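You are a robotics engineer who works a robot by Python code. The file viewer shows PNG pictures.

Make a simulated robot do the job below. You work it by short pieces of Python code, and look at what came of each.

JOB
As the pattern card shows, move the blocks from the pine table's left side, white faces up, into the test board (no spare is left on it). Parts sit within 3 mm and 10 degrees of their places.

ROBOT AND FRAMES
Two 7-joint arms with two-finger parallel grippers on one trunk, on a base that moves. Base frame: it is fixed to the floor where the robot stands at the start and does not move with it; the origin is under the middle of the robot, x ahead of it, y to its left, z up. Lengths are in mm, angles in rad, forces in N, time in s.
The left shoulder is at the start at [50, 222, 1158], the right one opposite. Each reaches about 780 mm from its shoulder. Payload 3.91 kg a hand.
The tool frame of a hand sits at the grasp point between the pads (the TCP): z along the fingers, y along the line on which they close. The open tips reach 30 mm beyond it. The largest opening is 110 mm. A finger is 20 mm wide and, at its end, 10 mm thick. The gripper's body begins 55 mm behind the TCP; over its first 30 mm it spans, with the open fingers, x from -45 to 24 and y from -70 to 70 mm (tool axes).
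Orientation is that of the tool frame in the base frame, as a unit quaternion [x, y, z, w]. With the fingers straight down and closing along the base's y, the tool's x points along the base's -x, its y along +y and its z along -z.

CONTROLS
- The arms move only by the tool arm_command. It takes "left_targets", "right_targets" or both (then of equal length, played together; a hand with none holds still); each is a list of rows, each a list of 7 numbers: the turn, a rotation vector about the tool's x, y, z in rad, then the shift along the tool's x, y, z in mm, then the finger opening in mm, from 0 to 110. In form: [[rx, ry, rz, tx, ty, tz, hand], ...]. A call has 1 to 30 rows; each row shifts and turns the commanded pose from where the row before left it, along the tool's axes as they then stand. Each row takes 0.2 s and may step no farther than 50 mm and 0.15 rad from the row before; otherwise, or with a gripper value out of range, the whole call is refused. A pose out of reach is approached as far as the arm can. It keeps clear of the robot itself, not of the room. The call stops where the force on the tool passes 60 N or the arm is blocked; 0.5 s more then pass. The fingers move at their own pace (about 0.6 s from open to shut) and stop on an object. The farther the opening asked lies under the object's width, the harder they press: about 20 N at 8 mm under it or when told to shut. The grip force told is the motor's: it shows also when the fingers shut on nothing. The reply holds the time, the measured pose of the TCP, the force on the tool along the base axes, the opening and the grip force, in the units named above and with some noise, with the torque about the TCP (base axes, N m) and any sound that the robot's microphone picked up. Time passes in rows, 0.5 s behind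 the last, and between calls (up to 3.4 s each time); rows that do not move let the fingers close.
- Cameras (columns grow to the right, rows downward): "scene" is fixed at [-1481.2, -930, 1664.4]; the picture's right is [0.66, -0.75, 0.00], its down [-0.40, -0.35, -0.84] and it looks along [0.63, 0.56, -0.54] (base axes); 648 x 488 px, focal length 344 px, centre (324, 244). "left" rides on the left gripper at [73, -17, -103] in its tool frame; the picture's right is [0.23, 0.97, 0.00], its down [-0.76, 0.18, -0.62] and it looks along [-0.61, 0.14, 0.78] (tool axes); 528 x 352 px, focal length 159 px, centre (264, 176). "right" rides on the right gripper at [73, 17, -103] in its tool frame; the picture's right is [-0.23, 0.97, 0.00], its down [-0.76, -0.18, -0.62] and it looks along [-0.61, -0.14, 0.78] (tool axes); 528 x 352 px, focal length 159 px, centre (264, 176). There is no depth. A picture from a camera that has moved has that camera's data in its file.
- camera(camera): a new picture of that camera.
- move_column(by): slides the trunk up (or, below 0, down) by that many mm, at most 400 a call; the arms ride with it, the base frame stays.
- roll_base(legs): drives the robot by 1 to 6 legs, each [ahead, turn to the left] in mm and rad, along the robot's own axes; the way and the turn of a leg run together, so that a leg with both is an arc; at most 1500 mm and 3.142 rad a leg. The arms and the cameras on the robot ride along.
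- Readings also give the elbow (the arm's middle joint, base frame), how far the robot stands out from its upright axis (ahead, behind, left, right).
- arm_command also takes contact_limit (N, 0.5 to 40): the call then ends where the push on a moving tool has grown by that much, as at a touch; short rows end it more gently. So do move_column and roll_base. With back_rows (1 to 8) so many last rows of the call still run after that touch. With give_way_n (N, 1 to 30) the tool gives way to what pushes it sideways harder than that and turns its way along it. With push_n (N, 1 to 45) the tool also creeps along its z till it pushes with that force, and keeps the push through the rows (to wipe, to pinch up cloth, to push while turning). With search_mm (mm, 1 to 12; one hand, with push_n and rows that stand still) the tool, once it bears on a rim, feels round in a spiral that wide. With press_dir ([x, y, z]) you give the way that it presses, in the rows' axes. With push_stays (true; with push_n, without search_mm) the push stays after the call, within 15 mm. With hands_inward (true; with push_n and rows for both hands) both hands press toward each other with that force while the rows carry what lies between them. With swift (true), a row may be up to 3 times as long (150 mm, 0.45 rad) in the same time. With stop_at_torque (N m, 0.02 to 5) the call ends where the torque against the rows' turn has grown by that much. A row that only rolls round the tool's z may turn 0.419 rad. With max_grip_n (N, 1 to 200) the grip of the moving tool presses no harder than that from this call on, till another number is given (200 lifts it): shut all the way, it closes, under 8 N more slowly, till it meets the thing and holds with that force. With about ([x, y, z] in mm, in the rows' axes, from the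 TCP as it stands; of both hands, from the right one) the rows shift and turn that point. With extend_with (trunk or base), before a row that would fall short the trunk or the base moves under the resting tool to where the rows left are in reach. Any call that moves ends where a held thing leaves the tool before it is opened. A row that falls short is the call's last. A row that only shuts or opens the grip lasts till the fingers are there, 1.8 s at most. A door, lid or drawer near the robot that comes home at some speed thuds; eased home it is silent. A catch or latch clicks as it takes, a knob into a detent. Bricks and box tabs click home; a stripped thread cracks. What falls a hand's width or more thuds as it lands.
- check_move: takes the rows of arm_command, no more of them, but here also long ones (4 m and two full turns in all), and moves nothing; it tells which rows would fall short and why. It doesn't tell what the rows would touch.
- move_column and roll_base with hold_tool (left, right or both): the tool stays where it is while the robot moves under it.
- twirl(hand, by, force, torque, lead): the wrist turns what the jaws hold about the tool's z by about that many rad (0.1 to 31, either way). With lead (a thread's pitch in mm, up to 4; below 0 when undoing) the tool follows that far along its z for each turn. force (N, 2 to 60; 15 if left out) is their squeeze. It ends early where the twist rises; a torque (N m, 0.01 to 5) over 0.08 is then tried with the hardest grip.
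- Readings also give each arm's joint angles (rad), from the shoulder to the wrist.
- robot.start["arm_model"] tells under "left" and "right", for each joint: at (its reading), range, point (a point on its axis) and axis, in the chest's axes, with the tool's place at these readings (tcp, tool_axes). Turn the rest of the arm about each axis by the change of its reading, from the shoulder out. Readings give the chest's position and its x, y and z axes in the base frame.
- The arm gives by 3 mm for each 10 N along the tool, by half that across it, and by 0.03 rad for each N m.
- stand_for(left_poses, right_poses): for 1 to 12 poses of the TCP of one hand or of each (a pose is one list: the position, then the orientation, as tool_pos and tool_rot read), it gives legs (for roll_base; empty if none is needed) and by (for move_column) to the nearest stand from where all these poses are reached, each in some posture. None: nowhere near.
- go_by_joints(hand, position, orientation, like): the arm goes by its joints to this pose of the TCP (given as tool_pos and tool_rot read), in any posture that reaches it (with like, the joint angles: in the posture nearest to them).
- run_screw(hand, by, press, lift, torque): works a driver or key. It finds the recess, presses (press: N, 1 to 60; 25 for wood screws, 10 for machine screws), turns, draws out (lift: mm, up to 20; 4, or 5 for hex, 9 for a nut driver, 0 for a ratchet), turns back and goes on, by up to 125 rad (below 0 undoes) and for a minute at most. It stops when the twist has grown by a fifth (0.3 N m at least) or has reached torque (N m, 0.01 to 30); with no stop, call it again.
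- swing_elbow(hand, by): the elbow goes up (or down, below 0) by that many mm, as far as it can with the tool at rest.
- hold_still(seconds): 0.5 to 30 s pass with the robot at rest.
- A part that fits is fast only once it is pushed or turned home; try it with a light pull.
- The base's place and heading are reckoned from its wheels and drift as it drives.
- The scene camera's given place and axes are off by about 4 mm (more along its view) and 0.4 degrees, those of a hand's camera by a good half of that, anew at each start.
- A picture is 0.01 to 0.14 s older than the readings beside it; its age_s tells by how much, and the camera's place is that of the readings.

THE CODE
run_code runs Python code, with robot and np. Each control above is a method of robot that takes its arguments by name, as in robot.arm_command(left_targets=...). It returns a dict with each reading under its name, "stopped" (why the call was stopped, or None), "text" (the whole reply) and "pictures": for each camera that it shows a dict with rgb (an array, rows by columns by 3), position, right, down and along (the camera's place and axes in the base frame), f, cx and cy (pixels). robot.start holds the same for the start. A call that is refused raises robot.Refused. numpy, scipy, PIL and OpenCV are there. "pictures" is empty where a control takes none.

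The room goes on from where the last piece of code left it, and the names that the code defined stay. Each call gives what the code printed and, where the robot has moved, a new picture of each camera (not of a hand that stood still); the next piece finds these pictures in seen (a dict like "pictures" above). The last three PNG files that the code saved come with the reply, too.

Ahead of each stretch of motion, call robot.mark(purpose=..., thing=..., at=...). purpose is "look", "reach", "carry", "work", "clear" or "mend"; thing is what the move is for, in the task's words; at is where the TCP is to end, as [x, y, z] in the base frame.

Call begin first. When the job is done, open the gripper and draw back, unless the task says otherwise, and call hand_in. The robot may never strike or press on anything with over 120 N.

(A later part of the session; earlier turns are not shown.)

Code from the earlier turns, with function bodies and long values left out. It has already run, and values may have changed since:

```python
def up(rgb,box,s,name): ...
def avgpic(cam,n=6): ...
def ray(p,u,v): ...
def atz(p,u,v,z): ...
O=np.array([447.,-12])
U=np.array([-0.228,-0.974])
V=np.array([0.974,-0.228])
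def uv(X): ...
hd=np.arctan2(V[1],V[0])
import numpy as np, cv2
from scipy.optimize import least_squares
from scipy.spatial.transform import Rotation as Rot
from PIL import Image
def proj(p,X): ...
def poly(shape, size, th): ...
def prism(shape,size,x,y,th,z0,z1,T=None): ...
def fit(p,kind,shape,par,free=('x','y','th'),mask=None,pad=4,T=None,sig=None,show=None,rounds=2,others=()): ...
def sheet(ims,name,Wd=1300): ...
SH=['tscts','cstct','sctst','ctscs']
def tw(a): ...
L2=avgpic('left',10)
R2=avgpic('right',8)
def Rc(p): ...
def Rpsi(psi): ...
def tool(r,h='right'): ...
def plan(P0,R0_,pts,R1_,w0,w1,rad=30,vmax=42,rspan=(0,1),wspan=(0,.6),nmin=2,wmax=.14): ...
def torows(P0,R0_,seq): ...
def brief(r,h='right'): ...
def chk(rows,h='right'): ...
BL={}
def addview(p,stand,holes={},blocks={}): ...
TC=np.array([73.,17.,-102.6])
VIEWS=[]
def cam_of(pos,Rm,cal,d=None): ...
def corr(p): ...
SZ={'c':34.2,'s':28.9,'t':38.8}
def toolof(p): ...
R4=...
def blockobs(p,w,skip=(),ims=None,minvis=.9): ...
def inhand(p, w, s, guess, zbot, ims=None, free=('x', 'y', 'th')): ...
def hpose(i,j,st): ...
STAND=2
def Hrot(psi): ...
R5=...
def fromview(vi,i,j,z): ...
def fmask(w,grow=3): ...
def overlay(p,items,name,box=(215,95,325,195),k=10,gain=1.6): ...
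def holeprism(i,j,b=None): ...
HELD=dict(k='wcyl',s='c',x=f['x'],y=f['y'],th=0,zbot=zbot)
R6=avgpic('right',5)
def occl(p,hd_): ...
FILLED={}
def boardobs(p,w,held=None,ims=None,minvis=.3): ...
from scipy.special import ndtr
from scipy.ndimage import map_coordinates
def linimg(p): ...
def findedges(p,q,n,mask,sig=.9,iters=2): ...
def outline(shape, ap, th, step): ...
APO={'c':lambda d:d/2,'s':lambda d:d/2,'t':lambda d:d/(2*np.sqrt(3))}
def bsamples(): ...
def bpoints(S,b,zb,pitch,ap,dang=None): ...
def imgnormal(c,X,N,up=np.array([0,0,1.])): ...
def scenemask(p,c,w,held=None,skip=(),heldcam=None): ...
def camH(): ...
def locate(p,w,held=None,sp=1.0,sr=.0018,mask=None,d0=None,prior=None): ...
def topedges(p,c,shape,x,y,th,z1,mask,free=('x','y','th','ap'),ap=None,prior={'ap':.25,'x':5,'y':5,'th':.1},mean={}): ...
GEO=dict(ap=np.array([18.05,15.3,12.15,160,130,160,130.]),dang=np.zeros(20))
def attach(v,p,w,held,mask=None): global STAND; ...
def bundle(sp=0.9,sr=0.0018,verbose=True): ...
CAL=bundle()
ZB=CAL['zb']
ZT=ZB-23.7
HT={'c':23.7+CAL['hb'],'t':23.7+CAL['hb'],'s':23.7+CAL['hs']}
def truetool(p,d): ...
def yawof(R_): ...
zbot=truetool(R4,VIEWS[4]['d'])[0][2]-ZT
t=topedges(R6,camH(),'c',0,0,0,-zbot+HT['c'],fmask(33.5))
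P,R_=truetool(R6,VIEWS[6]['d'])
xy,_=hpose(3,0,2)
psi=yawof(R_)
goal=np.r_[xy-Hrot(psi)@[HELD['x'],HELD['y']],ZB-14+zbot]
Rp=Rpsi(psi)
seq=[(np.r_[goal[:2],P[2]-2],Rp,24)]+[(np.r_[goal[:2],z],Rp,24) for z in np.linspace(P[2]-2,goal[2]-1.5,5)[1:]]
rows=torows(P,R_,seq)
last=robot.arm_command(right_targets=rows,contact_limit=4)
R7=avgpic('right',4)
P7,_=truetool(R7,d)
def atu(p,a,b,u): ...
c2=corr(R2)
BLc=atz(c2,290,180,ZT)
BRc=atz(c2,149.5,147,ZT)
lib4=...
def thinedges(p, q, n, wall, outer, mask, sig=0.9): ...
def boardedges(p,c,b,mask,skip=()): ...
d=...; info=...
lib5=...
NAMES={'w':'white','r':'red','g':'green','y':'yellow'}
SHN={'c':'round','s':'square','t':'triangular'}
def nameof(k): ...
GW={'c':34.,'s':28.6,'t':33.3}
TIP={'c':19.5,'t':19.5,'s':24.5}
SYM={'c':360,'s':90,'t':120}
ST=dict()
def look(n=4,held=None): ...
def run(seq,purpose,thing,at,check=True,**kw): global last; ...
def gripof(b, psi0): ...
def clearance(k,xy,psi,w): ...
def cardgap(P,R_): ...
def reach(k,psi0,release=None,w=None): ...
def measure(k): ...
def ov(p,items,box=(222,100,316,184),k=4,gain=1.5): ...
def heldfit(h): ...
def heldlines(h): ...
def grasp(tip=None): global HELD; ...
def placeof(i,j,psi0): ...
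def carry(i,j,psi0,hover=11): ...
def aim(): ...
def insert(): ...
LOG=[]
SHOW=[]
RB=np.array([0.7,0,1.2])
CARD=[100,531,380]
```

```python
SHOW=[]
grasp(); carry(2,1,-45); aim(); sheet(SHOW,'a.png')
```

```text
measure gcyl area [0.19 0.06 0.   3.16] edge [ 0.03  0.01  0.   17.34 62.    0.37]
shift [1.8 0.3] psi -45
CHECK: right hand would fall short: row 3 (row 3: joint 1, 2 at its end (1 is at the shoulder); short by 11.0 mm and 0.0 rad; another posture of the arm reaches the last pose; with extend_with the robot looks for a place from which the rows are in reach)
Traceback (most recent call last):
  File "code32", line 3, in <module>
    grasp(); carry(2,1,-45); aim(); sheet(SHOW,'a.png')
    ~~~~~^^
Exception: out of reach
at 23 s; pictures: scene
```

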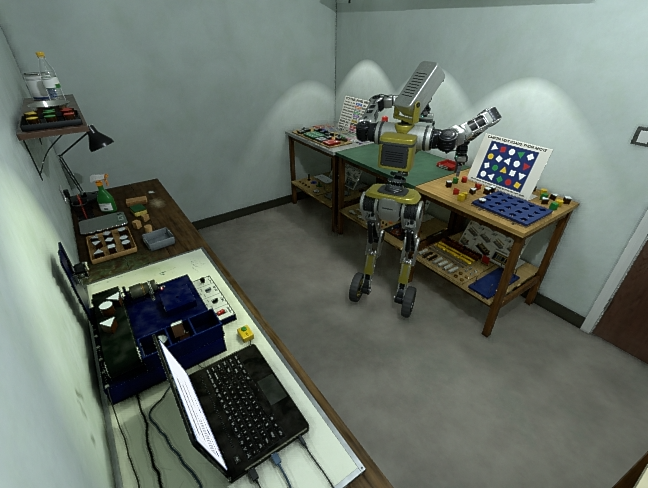

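```python
AM=robot.start['arm_model']
def fk(q,h='right'):
    m=AM[h]; Rm=np.eye(3); t=np.zeros(3); pts=[]
    for a,p,ax,qq in zip(m['at'],m['point'],m['axis'],q):
        p=np.array(p); ax=np.array(ax)/np.linalg.norm(ax); Q=Rot.from_rotvec(ax*(qq-a)).as_matrix()
        pts.append(Rm@p+t); t=Rm@(p-Q@p)+t; Rm=Rm@Q
    return Rm@np.array(m['tcp'])+t,Rm@np.array(m['tool_axes']).T,np.array(pts)
def chest(r): return np.array(r['chest position']),np.array(r['chest axes']).T
Cp,Cr=chest(last); p_,R_,pts=fk(last['right_joint angles']); print(Cp,Cp+Cr@p_,last['right_tool_pos'],Cp+Cr@pts[3],last['right_elbow'],last['trunk travel left (down, up)'])
def ik(P,Rt,Cp,Cr,q0,h='right',margin=0.0,extra=None):
    rg=np.array(AM[h]['range']); Pl=Cr.T@(P-Cp); Rl=Cr.T@Rt.as_matrix(); lo,hi=rg[:,0]+margin,rg[:,1]-margin
    def f(q):
        p,Rm,pts=fk(q,h); r=[p-Pl,200*Rot.from_matrix(Rm@Rl.T).as_rotvec(),(q-q0)*.3]
        if extra: r.append(extra(Cp+pts@Cr.T))
        return np.concatenate(r)
    s=least_squares(f,np.clip(q0,lo+1e-4,hi-1e-4),bounds=(lo,hi),max_nfev=60); return s.x,np.linalg.norm(f(s.x)[:6])
q0=np.array(last['right_joint angles'])
T={k:(np.r_[BL[k]['x'],BL[k]['y'],830],-30) for k in ('gcyl','rcyl','wsq1','wsq3','wsq2','wtri','ysq')}
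T.update({(i,j):(np.r_[hpose(i,j,2)[0],838],-60) for i,j in((0,0),(1,4),(3,4),(1,1),(2,3))})
for dz in (0,-40,-70,-100):
    print(dz,{k:round(float(ik(P,Rpsi(ps),Cp+[0,0,dz],Cr,q0,margin=.02)[1]),1) for k,(P,ps) in T.items()})
```

```text
[ 151.   -30.  1159.2] [ 675.68658923 -170.59391268  868.59220504] [677.0, -170.2, 867.0] [ 527.79280742 -334.8777177  1243.70312791] [529.5, -334.7, 1245.3] [-400.0, 83.0]
0 {'gcyl': 16.3, 'rcyl': 26.8, 'wsq1': 0.0, 'wsq3': 0.0, 'wsq2': 0.0, 'wtri': 0.0, 'ysq': 0.0, (0, 0): 0.0, (1, 4): 0.0, (3, 4): 0.0, (1, 1): 0.0, (2, 3): 0.0}
-40 {'gcyl': 0.0, 'rcyl': 3.7, 'wsq1': 0.0, 'wsq3': 0.0, 'wsq2': 0.0, 'wtri': 0.0, 'ysq': 4.5, (0, 0): 0.0, (1, 4): 0.0, (3, 4): 0.0, (1, 1): 0.0, (2, 3): 0.0}
-70 {'gcyl': 0.0, 'rcyl': 0.0, 'wsq1': 0.0, 'wsq3': 0.0, 'wsq2': 0.0, 'wtri': 0.0, 'ysq': 13.1, (0, 0): 0.0, (1, 4): 0.0, (3, 4): 0.0, (1, 1): 0.0, (2, 3): 0.0}
-100 {'gcyl': 0.0, 'rcyl': 0.0, 'wsq1': 0.0, 'wsq3': 0.0, 'wsq2': 0.0, 'wtri': 0.0, 'ysq': 18.8, (0, 0): 0.0, (1, 4): 0.0, (3, 4): 0.0, (1, 1): 0.0, (2, 3): 0.0}
at 23 s; pictures: none, as the robot has not moved
```

```python
robot.mark(purpose='reach',thing='green round block',at=[float(BL['gcyl']['x']),float(BL['gcyl']['y']),830.])
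last=robot.move_column(by=-65,hold_tool='right'); brief(last); print(last['chest position'],last['robot x, y, heading'],last['trunk travel left (down, up)'])
SHOW=[]
try:
    grasp(); carry(2,1,-45); aim()
finally: sheet(SHOW,'a.png')
```

```text
t 24.5 uvz [102.3 259.1 868.6] psi -44.9 tilt [-0.14 -0.08] w 50.7 grip 0.0 F [-0.4, 0.0, 0.4] q [-0.98  2.42  0.57  1.69 -1.13  1.   -1.23] elbow [ 316.  137. 1208.] stopped None
[151.4, -29.6, 1092.4] [147.8, -28.7, 0.288] [-335.0, 148.0]
measure gcyl area [ 0.61 -0.21  0.    3.05] edge [ 0.46 -0.31  0.   17.38 60.    0.31]
shift [2.2 0.1] psi -45
t 26.1 uvz [102.8 261.  829.8] psi -44.9 tilt [-0.14 -0.08] w 33.6 grip 19.8 F [-0.5, -0.4, -0.5] q [-1.07  2.44  0.56  1.66 -1.16  0.91 -1.22] elbow [ 308.  147. 1191.] stopped None
zbot 49.1
held [-0.78 -0.05  0.   17.46 40.    0.5 ] 0.061 0.109
carry to (2, 1) psi -45
card gap 71
t 30.1 uvz [462.7 158.1 866. ] psi -45.0 tilt [ 0.19 -0.17] w 33.6 grip 19.7 F [0.4, -0.6, -0.3] q [ 0.55  2.17 -1.2   1.96 -1.23  0.91 -2.06] elbow [ 513.  -69. 1228.] stopped None
held [-0.53 -0.06  0.   17.46 42.    0.31] 0.057 0.101
aim: need [-0.98 -1.88] dpsi -0.04 height 12.1 edges (390, 0.21, array([0.16, 0.18, 0.12])) d [-0.7 -0.1 -0.5]
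at 30 s; pictures: scene, right, left, a.png
```

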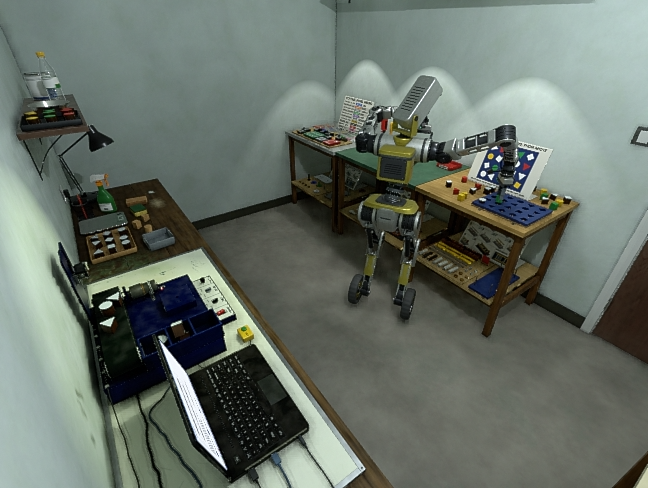

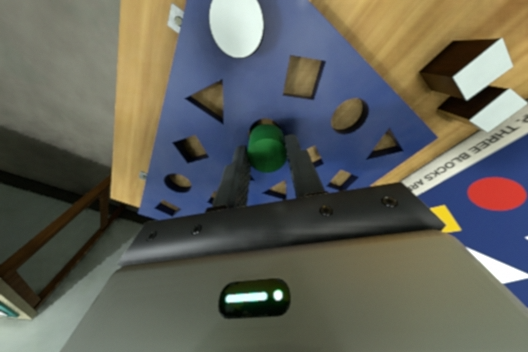

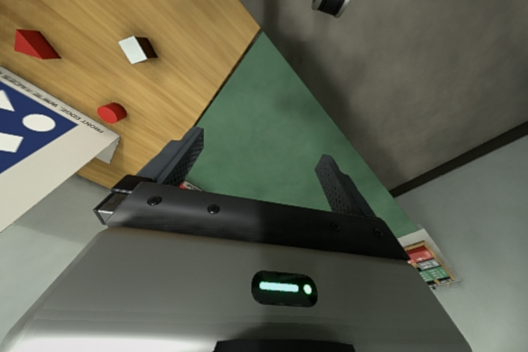

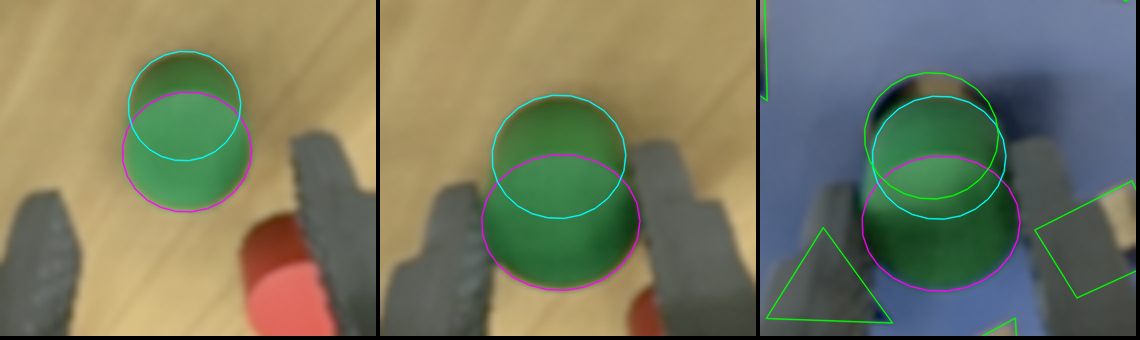

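```python
def keep():
    v=addview(ST['p'],STAND); i=ST['info']; v['edges']=(i['S'],i['q'],i['n']); v['d']=ST['d'].copy()
def recal(verbose=True):
    global CAL,ZB,ZT,HT
    CAL=bundle(verbose=verbose); ZB=CAL['zb']; ZT=ZB-23.7; HT={'c':23.7+CAL['hb'],'t':23.7+CAL['hb'],'s':23.7+CAL['hs']}
keep(); recal()
SHOW=[]
try:
    aim(); insert(); reach('rcyl',-25,release='c'); look(); measure('rcyl')
finally: sheet(SHOW,'a.png')
```

```text
cal rot deg [-0.12 -0.03 -0.  ] +- [0.06 0.1  0.12] cam in tool [  72.94   14.09 -101.72] +- [0.37 0.46 1.35]
zb,hb,pitch,fa,fg,hs [803.67   8.86  62.02   9.39   1.59  14.03] [1.35 0.3  0.11 0.34 0.48 0.37]
ap [ 17.99  15.32  12.24 162.07 131.34 162.   131.03]
dang [[0.0, -0.2, -0.0, 0.0, 0.2], [0.0, -0.1, 0.2, -0.0, 0.0], [-0.1, -0.0, 0.3, 0.2, 0.1], [0.0, 0.1, -0.1, -0.0, -1.0]]
rms [[0.0, 0.2], [0.0, 0.21], [0.12, 0.18], [0.05, 0.12], [0.03, 0.42], [0.0, 0.17], [0.0, 0.12], [0.0, 0.13]]
 view 1 [ 0.02 -0.02  0.  ] [ 0.   -0.   -0.54]
 view 2 [ 0.    0.02 -0.01] [ 0.58 -0.12  0.3 ]
 view 3 [-0.04  0.01 -0.09] [-0.02  0.33  0.  ]
 view 4 [-0.09  0.02  0.11] [-0.2   0.02  0.62]
 view 5 [-0.02 -0.03  0.05] [ 0.42 -0.28  0.76]
 view 6 [ 0.02  0.02 -0.01] [-0.33  0.11 -0.58]
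 view 7 [ 0.06  0.01 -0.06] [-0.41 -0.05 -0.57]
{0: array([522.45, 186.89,  -0.37]), 1: array([521.59, 188.79,  -0.3 ]), 2: array([524.39, 185.52,  -0.65])}
held [-0.62 -0.09  0.   17.42 39.    0.36] 0.057 0.104
aim: need [-0.77 -1.86] dpsi -0.05 height 12.2 edges (397, 0.14, array([0.14, 0.17, 0.1 ])) d [-0.4 -0.1 -0.5]
t 32.1 uvz [462.2 157.2 839.6] psi -45.0 tilt [ 0.19 -0.17] w 33.6 grip 20.2 F [0.1, -0.6, 0.9] q [ 0.52  2.12 -1.24  1.95 -1.27  0.84 -2.03] elbow [ 517.  -56. 1218.] stopped stopped in row 6 (right hand): the force on the tool changed by as much as was asked; the commanded pose now lies on the row's line, as far along as the tool got
end - goal [ 0.6  0.7 -0.6]
reach rcyl psi -25 near {}
card gap 23
t 36.1 uvz [126.6 318.7 871. ] psi -25.3 tilt [0. 0.] w 50.4 grip 0.0 F [-0.9, -0.4, -0.9] q [ 1.06  0.84 -0.87  1.44 -1.95  1.81 -1.76] elbow [ 343.  138. 1002.] stopped None
measure rcyl area [0.28 0.18 0.   3.64] edge [ 0.26  0.11  0.   17.34 62.    0.16]
at 36 s; pictures: scene, right, a.png
```

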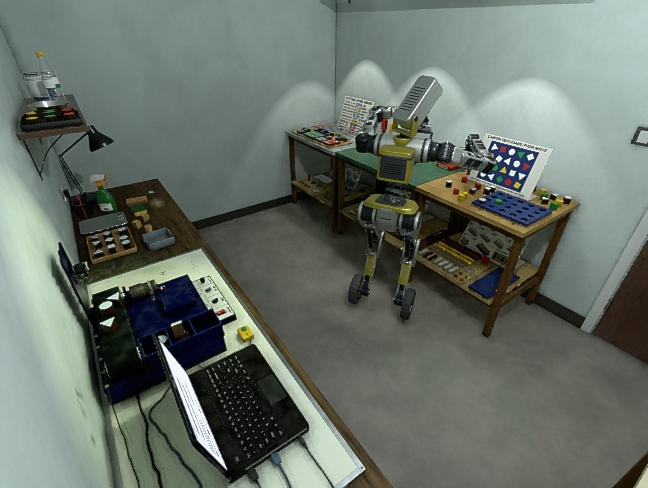

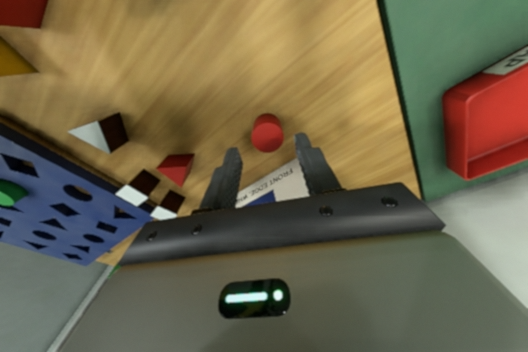

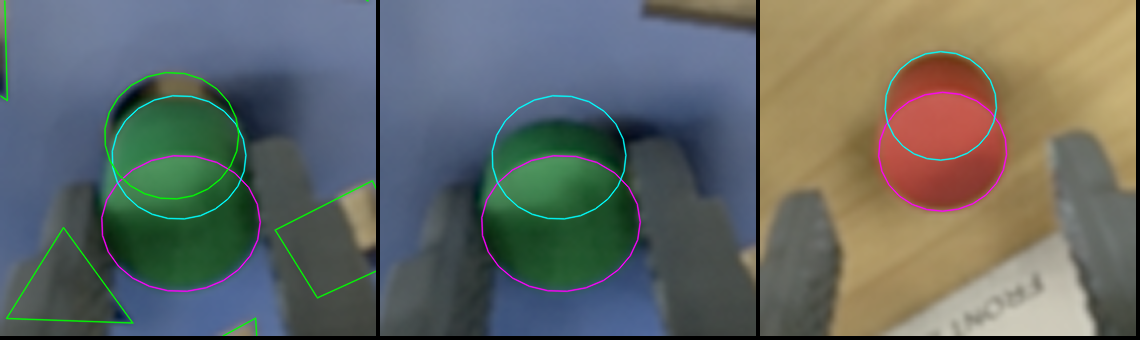

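```python
SHOW=[]
try:
    grasp(); carry(3,3,-70); aim(); keep(); insert()
finally: sheet(SHOW,'a.png')
```

```text
measure rcyl area [-0.    0.07  0.    3.77] edge [-0.02  0.01  0.   17.33 62.    0.16]
shift [ 1.7 -0.6] psi -25
t 37.9 uvz [124.8 320.6 828.1] psi -25.3 tilt [-0.13 -0.1 ] w 33.5 grip 20.1 F [-0.4, 0.0, -0.1] q [ 0.99  0.83 -0.9   1.4  -1.98  1.71 -1.78] elbow [345. 133. 985.] stopped None
zbot 48.5
held [ 1.62 -0.33  0.   17.88 42.    0.4 ] 0.066 0.117
carry to (3, 3) psi -70
card gap 23
t 42.4 uvz [586.3  94.6 863.8] psi -69.9 tilt [0.05 0.1 ] w 33.5 grip 19.8 F [-0.6, -0.2, 0.5] q [ 0.94  2.32 -1.61  1.77 -1.21  1.01 -2.07] elbow [ 529. -148. 1199.] stopped None
held [ 1.76 -0.13  0.   17.78 33.    0.19] 0.074 0.118
aim: need [-2.58 -1.05] dpsi -0.13 height 10.3 edges (343, 0.16, array([0.12, 0.17, 0.12])) d [-0.2 -0.3 -0.9]
t 44.1 uvz [584.3  91.2 836.1] psi -69.9 tilt [0.05 0.1 ] w 33.5 grip 19.6 F [-0.1, 0.5, 0.0] q [ 0.95  2.28 -1.69  1.76 -1.23  0.93 -2.06] elbow [ 533. -140. 1191.] stopped None
end - goal [-0.4 -0.6 -2.4]
at 44 s; pictures: scene, right, a.png
```

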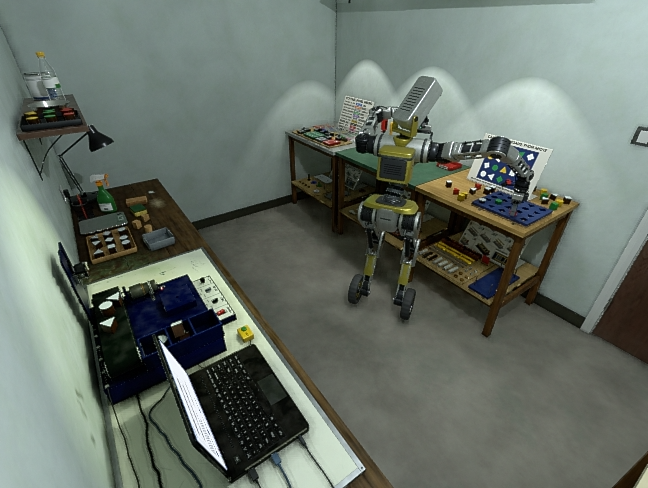

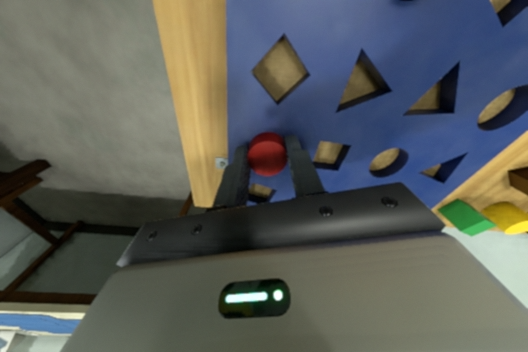

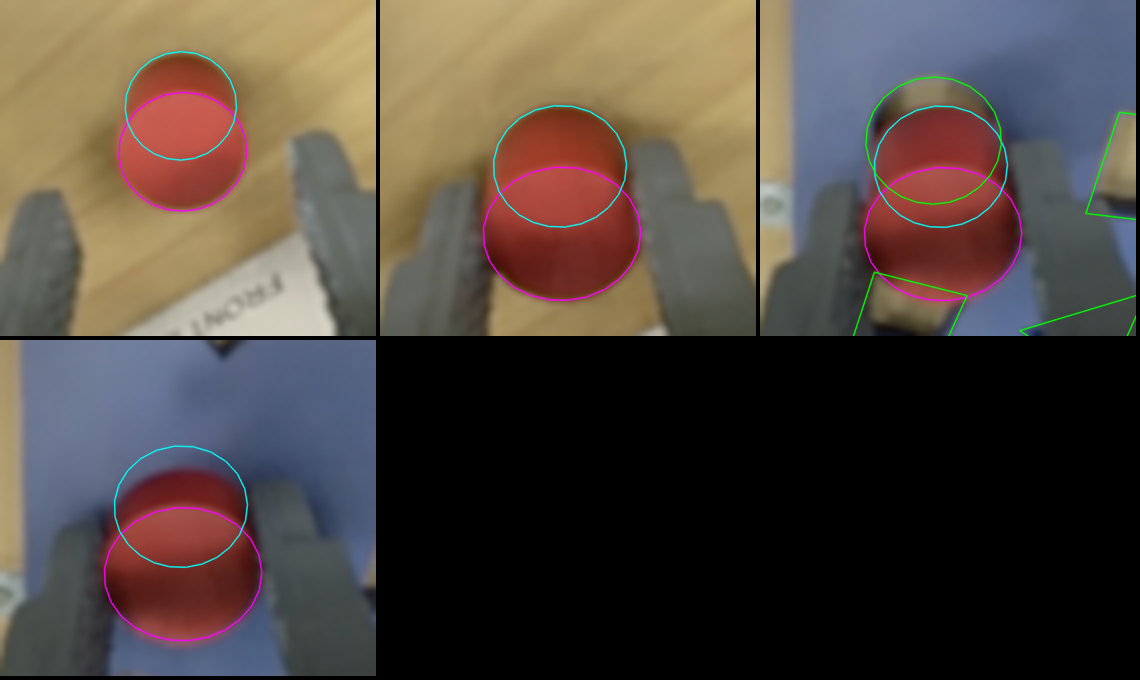

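```python
lib6=r'''
def run(seq,purpose,thing,at,check=True,**kw):
    global last
    rows=torows(ST['P'],ST['R'],seq)
    if len(rows)>30: raise Exception('too many rows')
    if check and not chk(rows): raise Exception('out of reach')
    robot.mark(purpose=purpose,thing=thing,at=[round(float(a),1) for a in at])
    last=robot.arm_command(right_targets=rows,**kw); last['text']='\n'.join(l for l in last['text'].split('\n') if not l.startswith('right joints allow') and not l.startswith('stopped in')); brief(last)
    ST['cmd']=None if (last['stopped'] or ST.get('cmd') is None) else ST['cmd']+seq[-1][0]-ST['P']
    return last
def look(n=4,held=None):
    p=avgpic('right',n); p['sig']=.8; p.pop('all'); w=last['right_width']
    Pr,Rr=tool(last); Pp,Rp=toolof(p); prior=np.r_[0,0,0,(Pr-Pp-RB)*.5]
    d,info=locate(p,w,held,sp=.8,prior=prior,d0=prior)
    P,R_=truetool(p,d); ST.update(p=p,d=d,info=info,P=P,R=R_,w=w,c=cam_of(p['position'],Rc(p),CAL['cal'],d))
    LOG.append((Pr,Pp,P,ST.get('cmd'),None if info is None else len(info['e'])))
    if ST.get('cmd') is None: ST['cmd']=P.copy()
    else: print('  seen - commanded',np.round(P-ST['cmd'],1),None if info is None else len(info['e']))
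    return p
def grasp(tip=None):
    global HELD
    k=ST['k']; b=BL[k]; s=b['shape']; look(); measure(k); ST['P'][2]=.4*ST['P'][2]+.6*ST['cmd'][2]; P,R_=ST['P'],ST['R']
    xy,psi=gripof(b,ST['psi']); tip=tip or TIP[s]; tgt=np.r_[xy,ZT+tip+30]; w=ST['wopen']; print('shift',np.round(xy-P[:2],1),'psi',round(psi,1))
    if np.linalg.norm(xy-P[:2])>9: raise Exception('far off')
    seq=plan(P,R_,[np.r_[xy,ZT+HT[s]+30+6],tgt],Rpsi(psi),w,w,rad=8,vmax=18,rspan=(0,.6))+[(tgt,Rpsi(psi),w),(tgt,Rpsi(psi),GW[s]-10)]
    run(seq,'reach',nameof(k),tgt); b['gone']=True
    rel=Hrot(psi).T@(np.array([b['x'],b['y']])-xy); th=b['th']-hd-np.radians(psi)
    th0=0 if s=='c' else np.round(th/(np.pi/6))*np.pi/6
    HELD=dict(k=k,s=s,x=rel[0],y=rel[1],y0=rel[1],th=th0,th0=th0,zbot=tip+30)
    look(held=HELD); HELD['zbot']=.4*ST['cmd'][2]+.6*ST['P'][2]-ZT; print('zbot',round(HELD['zbot'],1)); heldfit(HELD); SHOW.append(ov(ST['p'],heldlines(HELD)))
    if abs(last['right_width']-GW[s]+.5)>2 or last['right_finger_force']<12: raise Exception('odd grip')
def insert():
    h=HELD; P,R_=ST['P'],ST['R']; goal=ST['goal']; Rp=Rpsi(ST['gpsi']); w=GW[h['s']]-10; i,j=ST['hole']; ST['cmd']=P.copy()
    z1=max(P[2]-4,goal[2]+14+5)
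    seq=[(np.r_[goal[:2],z],Rp,w) for z in np.linspace(z1,goal[2]-2.5,6)]
    run(seq,'carry',nameof(h['k']),goal,contact_limit=4); FILLED[i,j]=h['k']; look(held=h); e=ST['P']-goal; print('end - goal',np.round(e,1)); ST['cmd']=ST['P'].copy()
    SHOW.append(ov(ST['p'],heldlines(h)))
    if e[2]>2.5: FILLED.pop((i,j)); raise Exception('not seated')
'''
exec(lib6)
ST['cmd']=ST['P'].copy()
SHOW=[]
try:
    reach('wsq1',-35,release='c'); grasp(); carry(1,1,-35); aim()
finally: sheet(SHOW,'a.png')
```

```text
reach wsq1 psi -33.7 near {}
card gap 162
t 48.6 uvz [117.6 170.3 876. ] psi -34.1 tilt [-0.18 -0.32] w 45.5 grip 0.1 F [-0.5, -0.2, 0.3] q [ 0.94  1.01 -0.91  2.07 -1.8   1.81 -1.11] elbow [ 393.  115. 1000.] stopped None
  seen - commanded [ 0.6 -0.1  2.4] 80
measure wsq1 area [ 0.02 -0.47  0.94  7.92] edge [-0.02 -0.54  0.98 14.61 47.    0.07]
shift [-0.6 -0.4] psi -32.7
t 50.2 uvz [117.6 172.  837.1] psi -32.5 tilt [ 0.23 -0.04] w 28.2 grip 19.4 F [-0.9, 1.3, 0.8] q [ 0.86  1.01 -0.96  2.06 -1.89  1.72 -1.15] elbow [399. 110. 990.] stopped None
  seen - commanded [ 1.2 -0.2  1.9] 82
zbot 54.6
held [-0.8   0.   -0.61 14.56 31.    0.09] 0.059 0.35
carry to (1, 1) psi -25.0
card gap 123
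t 53.9 uvz [463.  221.3 867.4] psi -25.1 tilt [ 0.11 -0.01] w 28.2 grip 19.3 F [-1.0, 0.0, 0.0] q [ 0.83  1.93 -1.2   1.73 -1.37  1.21 -2.38] elbow [ 528.  -41. 1154.] stopped None
  seen - commanded [ 3.8 -0.4 -0.2] 493
held [-0.89  0.   -0.36 14.63 29.    0.14] 0.064 0.35
aim: need [-2.14 -1.41] dpsi -0.14 height 8.9 edges (493, 0.19, array([0.12, 0.1 , 0.07])) d [ 1.4  0.3 -0.3]
at 54 s; pictures: scene, right, a.png
```

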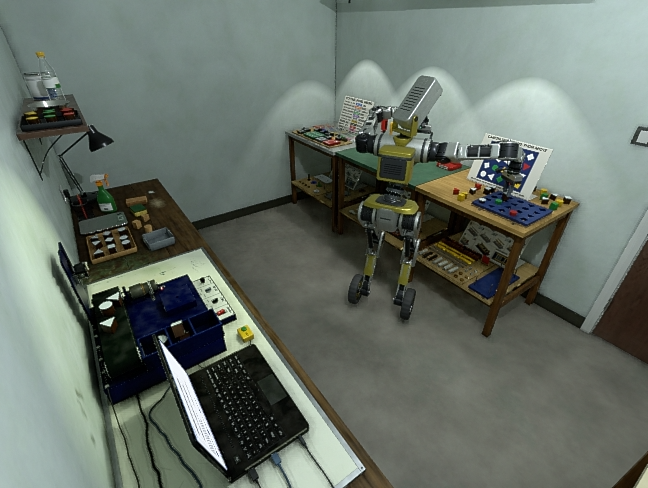

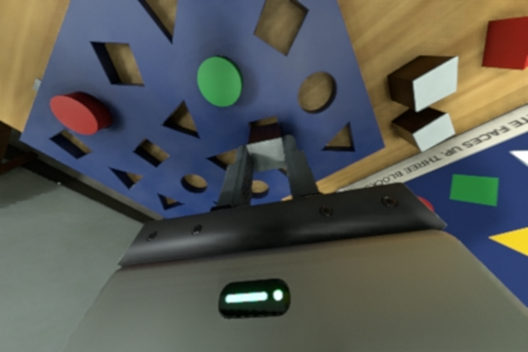

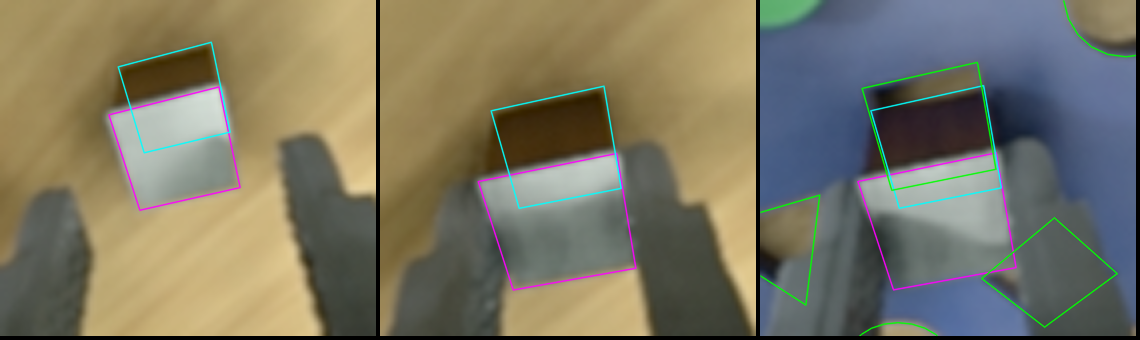

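```python
SHOW=[]
try:
    keep(); insert()
    for k in ('wsq2','wsq3','wtri'):
        for ps in (-90,-45,0):
            xy,psi=gripof(BL[k],ps); print(k,round(psi),clearance(k,xy,psi,GW[BL[k]['shape']]+14),uv(np.r_[xy,0]))
finally: sheet(SHOW,'a.png')
```

```text
t 55.5 uvz [462.6 217.7 845.5] psi -25.1 tilt [ 0.11 -0.01] w 28.2 grip 18.9 F [-0.7, -0.3, 3.0] q [ 0.8   1.92 -1.25  1.73 -1.38  1.13 -2.37] elbow [ 529.  -36. 1154.] stopped None
  seen - commanded [-0.6  0.2  2.4] 436
end - goal [-0.6  0.2 -0.1]
wsq2 -93 {'wsq3': 2.1} [322. 268.   0.]
wsq2 -3 {} [322. 268.   0.]
wsq2 -3 {} [322. 268.   0.]
wsq3 -82 {'wsq2': 3.1} [327. 318.   0.]
wsq3 -82 {'wsq2': 3.1} [327. 318.   0.]
wsq3 8 {} [327. 318.   0.]
wtri -112 {} [273. 206.   0.]
wtri -52 {} [274. 196.   0.]
wtri 8 {} [265. 200.   0.]
at 56 s; pictures: scene, right, a.png
```

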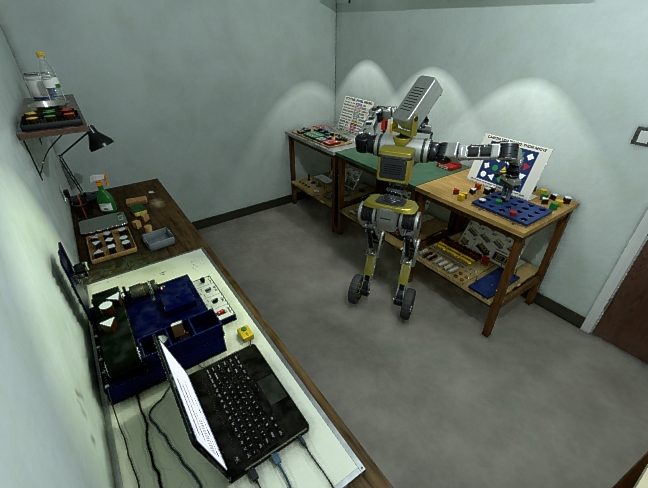

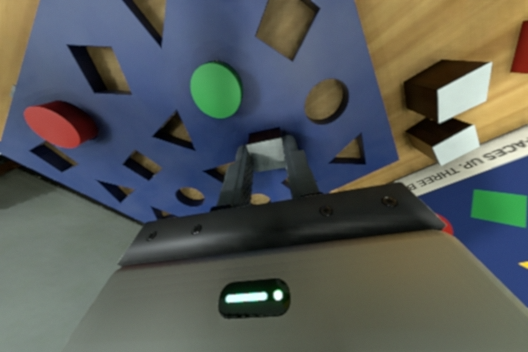

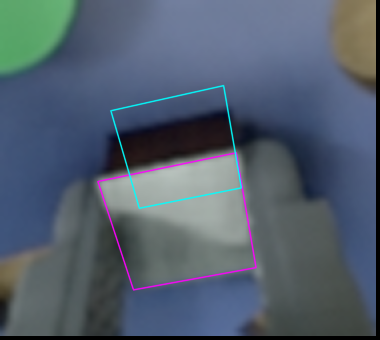

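```python
SHOW=[]
try:
    reach('wsq2',-3,release='s',w=42); grasp(); carry(2,0,-60); aim(); keep(); insert()
finally: sheet(SHOW,'a.png')
```

```text
reach wsq2 psi -3.3 near {}
card gap 93
t 58.1 uvz [323.8 268.8 873.2] psi -3.0 tilt [-0.25  0.21] w 42.1 grip 0.0 F [-0.6, 0.4, 0.6] q [ 0.8   1.55 -0.88  1.75 -1.6   1.49 -2.37] elbow [ 500.   41. 1085.] stopped None
  seen - commanded [-1.   0.1  0.9] 406
measure wsq2 area [-0.1   0.11  0.9   3.54] edge [-0.13  0.13  0.71 14.54 48.    0.11]
shift [0.9 0. ] psi -2.6
t 59.6 uvz [322.1 268.3 835. ] psi -2.6 tilt [ 0.25 -0.21] w 28.0 grip 19.5 F [0.9, 0.1, 0.5] q [ 0.75  1.51 -0.93  1.72 -1.64  1.41 -2.37] elbow [ 496.   45. 1074.] stopped None
  seen - commanded [-1.2  0.3  0.1] 337
zbot 54.2
held [ 0.48 -0.   -0.38 14.88 31.    0.08] 0.059 0.35
carry to (2, 0) psi -65.3
card gap 94
t 62.8 uvz [399.9 155.9 869.1] psi -65.1 tilt [-0.36  0.05] w 28.0 grip 20.2 F [-0.8, 0.0, 0.0] q [ 0.83  2.06 -1.23  2.1  -1.44  1.12 -1.41] elbow [ 529.  -68. 1183.] stopped None
  seen - commanded [-1.3  0.  -0.7] 191
held [ 0.55  0.   -0.02 14.97 29.    0.1 ] 0.063 0.35
aim: need [-0.37  0.12] dpsi -0.47 height 10.2 edges (191, 0.14, array([0.28, 0.22, 0.17])) d [0.3 0.4 0.1]
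t 64.2 uvz [400.6 156.7 858.2] psi -65.5 tilt [ 0.16 -0.2 ] w 28.0 grip 20.4 F [0.6, 0.4, 0.4] q [ 0.84  2.03 -1.26  2.1  -1.48  1.12 -1.38] elbow [ 536.  -64. 1172.] stopped stopped in row 4 (right hand): the force on the tool changed by as much as was asked; the commanded pose now lies on the row's line, as far along as the tool got
end - goal [ 0.5 -0.5 13.2]
Traceback (most recent call last):
  File "code39", line 4, in <module>
    reach('wsq2',-3,release='s',w=42); grasp(); carry(2,0,-60); aim(); keep(); insert()
                                                                               ~~~~~~^^
Exception: not seated
at 64 s; pictures: scene, right, a.png
```

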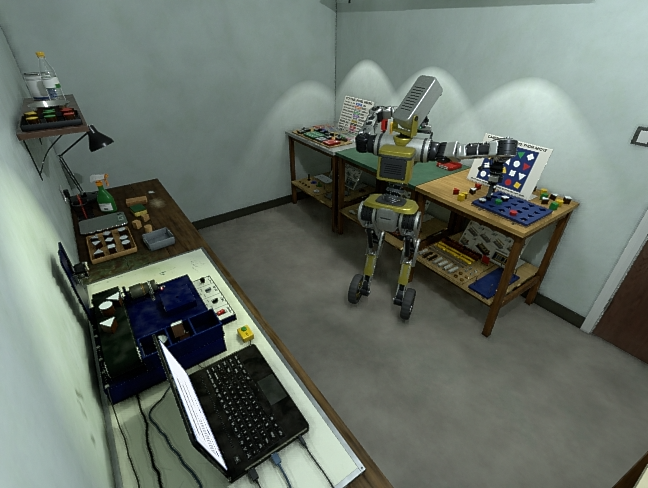

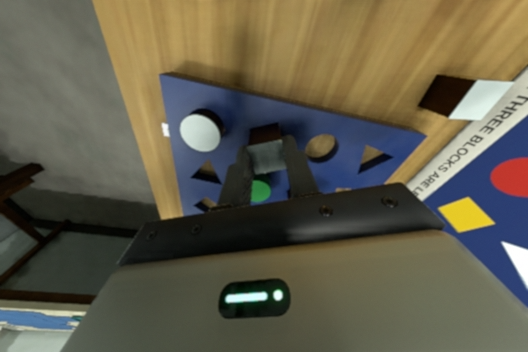

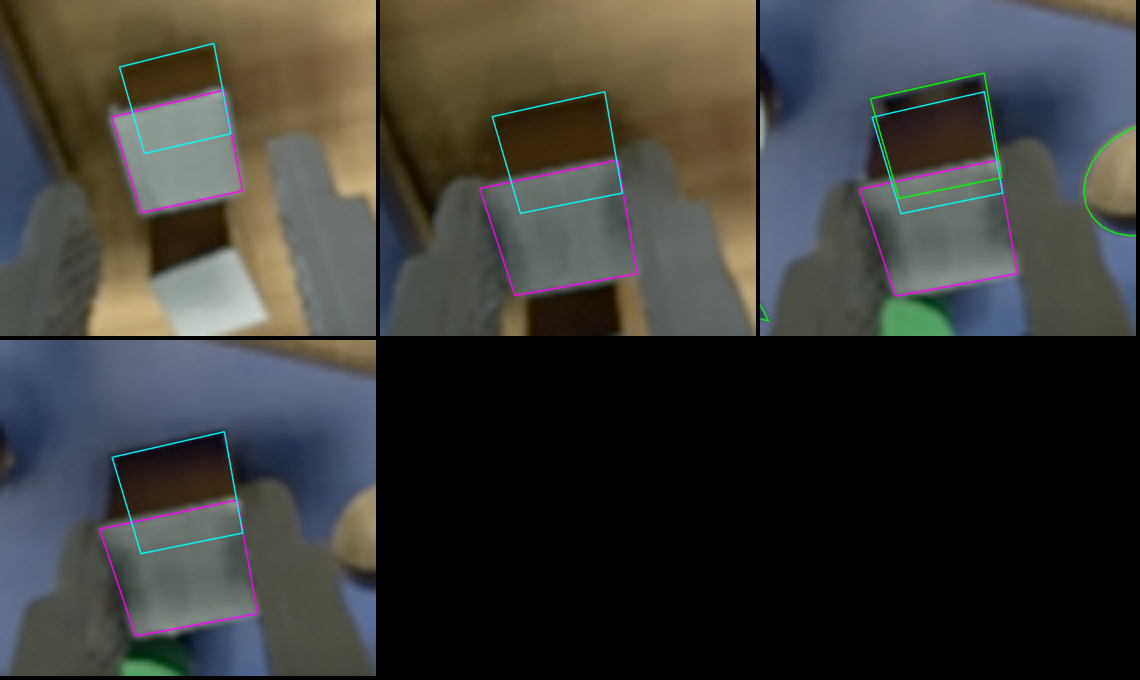

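```python
look(8,held=HELD); print(ST['P']-ST['goal'],Hrot(ST['gpsi']).T@(ST['P']-ST['goal'])[:2],yawof(ST['R'])-ST['gpsi'],ST['R'].apply([0,0,1]),last['right_ft_torque'])
h=dict(HELD); h['zbot']=ST['P'][2]-ZB; print(h['zbot']); heldfit(h)
A=ov(ST['p'],[],box=(240,112,296,180),k=11,gain=2.2); B=ov(ST['p'],heldlines(h)+[(ST['c'],holeprism(2,0)[0],(0,255,0))],box=(240,112,296,180),k=11,gain=2.2)
Image.fromarray(np.concatenate([A,B],1)).save('a.png')
```

```text
seen - commanded [0. 0. 0.] 166
[ 0.511378   -0.46528928 13.19580314] [0.5557659  0.41124912] -0.011690682269744457 [-0.00405011 -0.00194678 -0.9999899 ] [0.03, 0.02, -0.01]
53.35090936524534
held [ 0.09 -0.   -0.02 14.87 31.    0.17] 0.065 0.35
at 64 s; pictures: a.png
```

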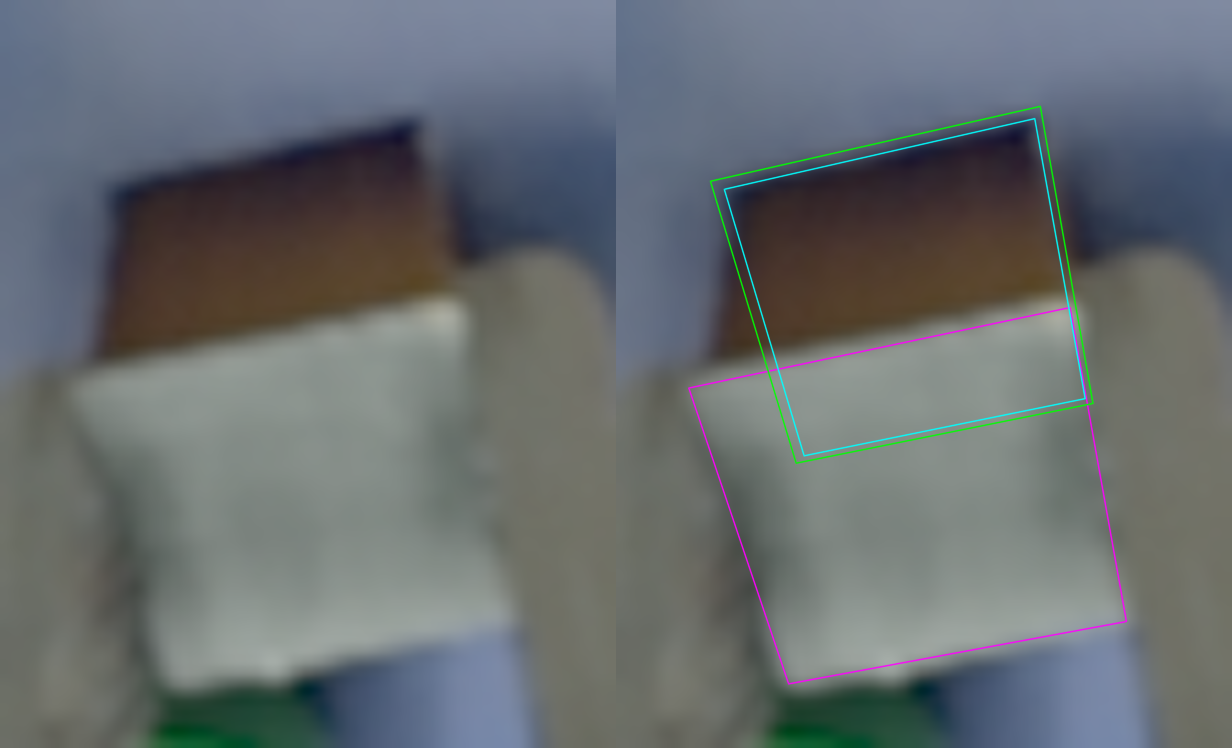

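```python
P,R_=ST['P'],ST['R']; Rp=Rpsi(ST['gpsi']); w=GW['s']-10
xy=P[:2]+Hrot(ST['gpsi'])@[-.3,-.8]; zf=P[2]-14
seq=[(np.r_[xy,P[2]+1],Rp,w)]+[(np.r_[xy,z],Rp,w) for z in np.linspace(P[2]+1,zf-2,5)[1:]]
run(seq,'mend','white square block',np.r_[xy,zf],contact_limit=4)
FILLED[2,0]='wsq2'; look(held=HELD); print(ST['P']-np.r_[xy,zf],Hrot(ST['gpsi']).T@(ST['P']-ST['goal'])[:2])
```

```text
t 66.0 uvz [400.7 156.9 844.1] psi -65.5 tilt [ 0.16 -0.2 ] w 28.0 grip 20.4 F [-0.2, 0.6, 1.4] q [ 0.83  2.01 -1.3   2.09 -1.5   1.07 -1.37] elbow [ 532.  -62. 1172.] stopped stopped in row 5 (right hand): the force on the tool changed by as much as was asked; the commanded pose now lies on the row's line, as far along as the tool got
[ 0.02161875 -0.46667457 -0.00494799] [ 0.71775    -0.45820024]
at 66 s; pictures: scene, right
```

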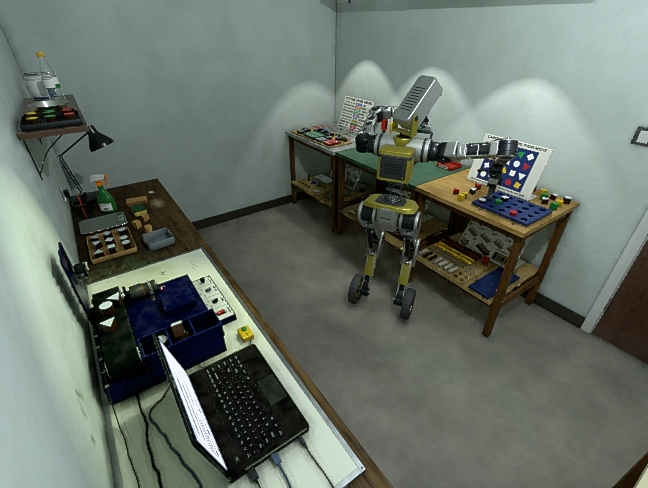

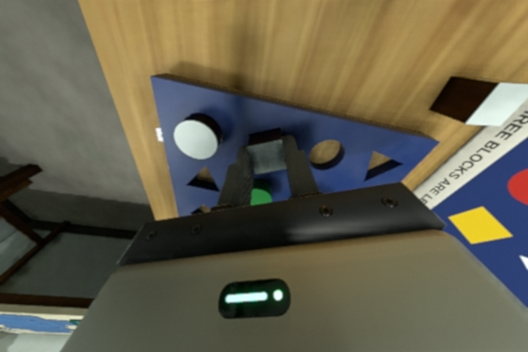

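```python
lib6=lib6.replace("HELD=dict(k=k,s=s,x=rel[0],y=rel[1],y0=rel[1],","HELD=dict(k=k,s=s,x=rel[0],y=rel[1],y0=rel[1]+(.3 if s=='s' else 0),"); exec(lib6)
ST['cmd']=ST['P'].copy()
SHOW=[]
try:
    reach('wsq3',-82,release='s',w=43); grasp(); carry(2,3,-90,hover=9); aim(); keep(); insert()
finally: sheet(SHOW,'a.png')
```

```text
reach wsq3 psi -81.8 near {}
card gap 20
t 68.5 uvz [328.2 319.6 871.8] psi -82.0 tilt [-0.25  0.04] w 42.1 grip 0.0 F [0.3, 0.1, 0.5] q [ 0.87  1.37 -0.83  1.49 -1.7   1.6  -1.12] elbow [ 474.   69. 1057.] stopped None
  seen - commanded [ 0.2 -0.2  0. ] 112
measure wsq3 area [0.07 0.47 0.47 4.4 ] edge [ 0.16  0.46  0.45 14.56 64.    0.1 ]
shift [-0.   0.7] psi -81.3
t 69.9 uvz [326.8 317.7 835.9] psi -81.1 tilt [-0.03  0.57] w 28.2 grip 20.1 F [0.1, 0.5, 0.4] q [ 0.8   1.36 -0.87  1.49 -1.72  1.5  -1.13] elbow [ 471.   69. 1050.] stopped None
  seen - commanded [-1.5  0.7  0.8] 78
zbot 55.0
held [ 1.02  0.3   0.82 14.68 31.    0.16] 0.062 0.35
carry to (2, 3) psi -91.5
card gap 24
t 72.9 uvz [582.7 157.1 897.9] psi -90.8 tilt [-0.14 -0.18] w 18.3 grip 0.0 F [0.5, -0.3, -0.6] q [ 0.95  2.17 -1.42  1.59 -1.22  1.2  -1.66] elbow [ 536. -110. 1184.] stopped stopped in row 13 (right hand): the held thing left the tool; the commanded pose is now the measured one
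held [ 0.69  0.3  -0.46 16.37 18.    1.06] 0.195 0.35
aim: need [ 4.05 -3.71] dpsi 0.64 height 37.0 edges (393, 0.14, array([0.2 , 0.17, 0.07])) d [ 0.5 -0.3  0. ]
t 75.8 uvz [585.8 154.4 843.7] psi -90.3 tilt [-0.18  0.14] w 18.3 grip 0.1 F [-0.6, -0.2, 0.0] q [ 0.97  2.11 -1.58  1.57 -1.23  1.05 -1.68] elbow [ 543.  -96. 1173.] stopped None
  seen - commanded [-0.  -0.2  1. ] 327
end - goal [-0.  -0.2 -1.5]
at 76 s; pictures: scene, right, a.png
```

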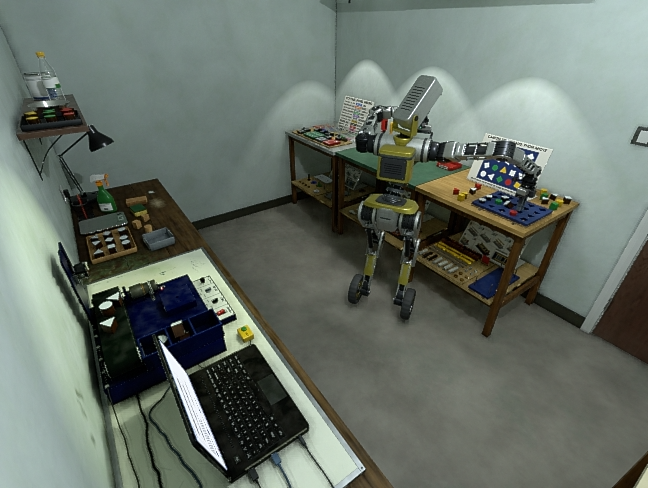

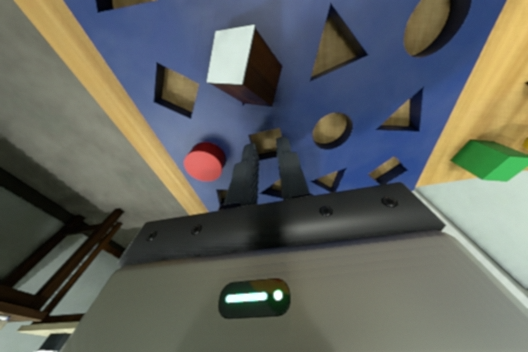

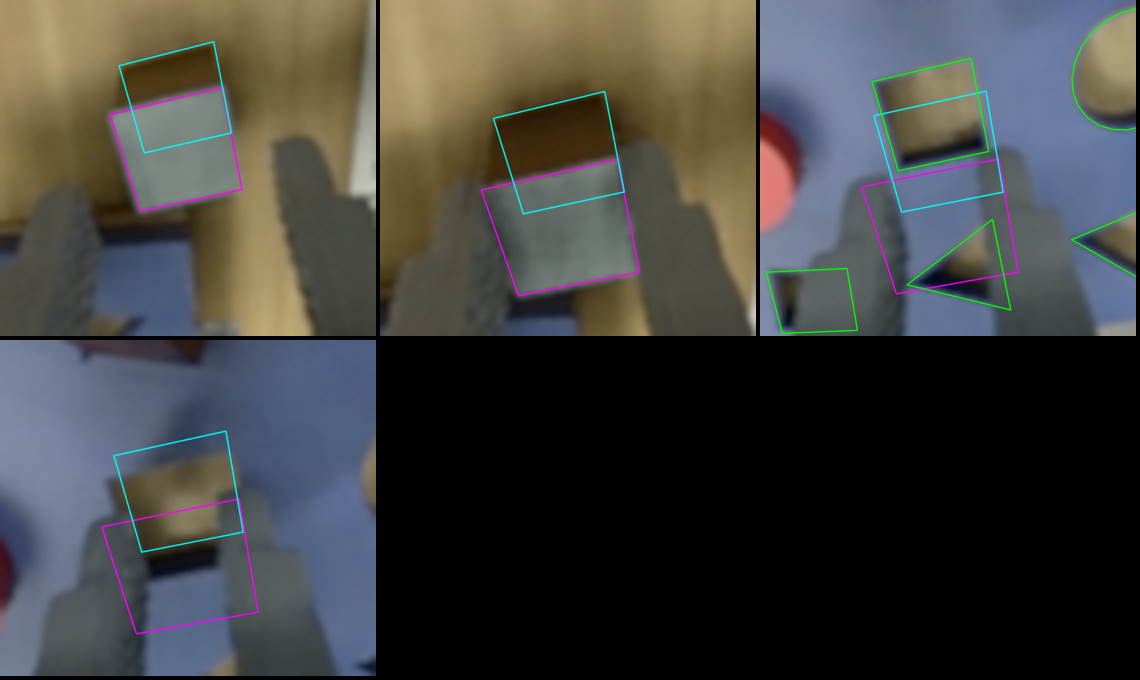

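```python
FILLED.pop((2,3)); 
print(last['text'])
p=ST['p']; c=ST['c']; cc=dict(p); cc.update(c)
X=atz(c,231,57,ZB+HT['s']); print(uv(X))
for px in ((214,31),(254,25),(242,84),(207,83)): print(uv(atz(c,*px,ZB+HT['s'])))
Image.fromarray(ov(p,[],box=(140,0,420,200),k=4,gain=1.4)).save('a.png')
Sx=avgpic('scene',3); up(Sx['rgb'],(440,165,570,235),9,'b.png')
```

```text
t: 75.8
left_tool_pos: [544.9, 53.1, 1040.2]
left_tool_rot: [-0.144, 0.99, 0.0, 0.0]
left_wrist_force: [0.0, -0.2, -0.6]
left_ft_torque: [-0.01, -0.03, -0.03]
left_width: 110.0
left_finger_force: 0.0
left_joint angles: [1.887, 0.143, -1.506, 1.504, 1.878, -1.696, 1.391]
left_elbow: [398.4, 298.3, 1187.9]
right_tool_pos: [463.8, -617.4, 843.7]
right_tool_rot: [0.785, 0.619, 0.002, 0.0]
right_wrist_force: [-0.6, -0.2, 0.0]
right_ft_torque: [-0.01, 0.01, -0.03]
right_width: 18.3
right_finger_force: 0.1
right_joint angles: [0.967, 2.108, -1.581, 1.571, -1.225, 1.051, -1.681]
right_elbow: [229.9, -518.7, 1173.0]
trunk travel left (down, up): [-336.0, 146.0]
robot x, y, heading: [147.8, -28.7, 0.288]
stands out: [447.0, 293.0, 300.0, 701.0]
chest position: [150.7, -30.3, 1094.1]
chest axes: [[0.9588, 0.284, 0.0], [-0.284, 0.9588, 0.0], [0.0, 0.0, 1.0]]
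stops so far: 1
[512. 150. 841.]
[501. 146. 841.]
[503. 165. 841.]
[525. 152. 841.]
[520. 133. 841.]
at 76 s; pictures: a.png, b.png
```

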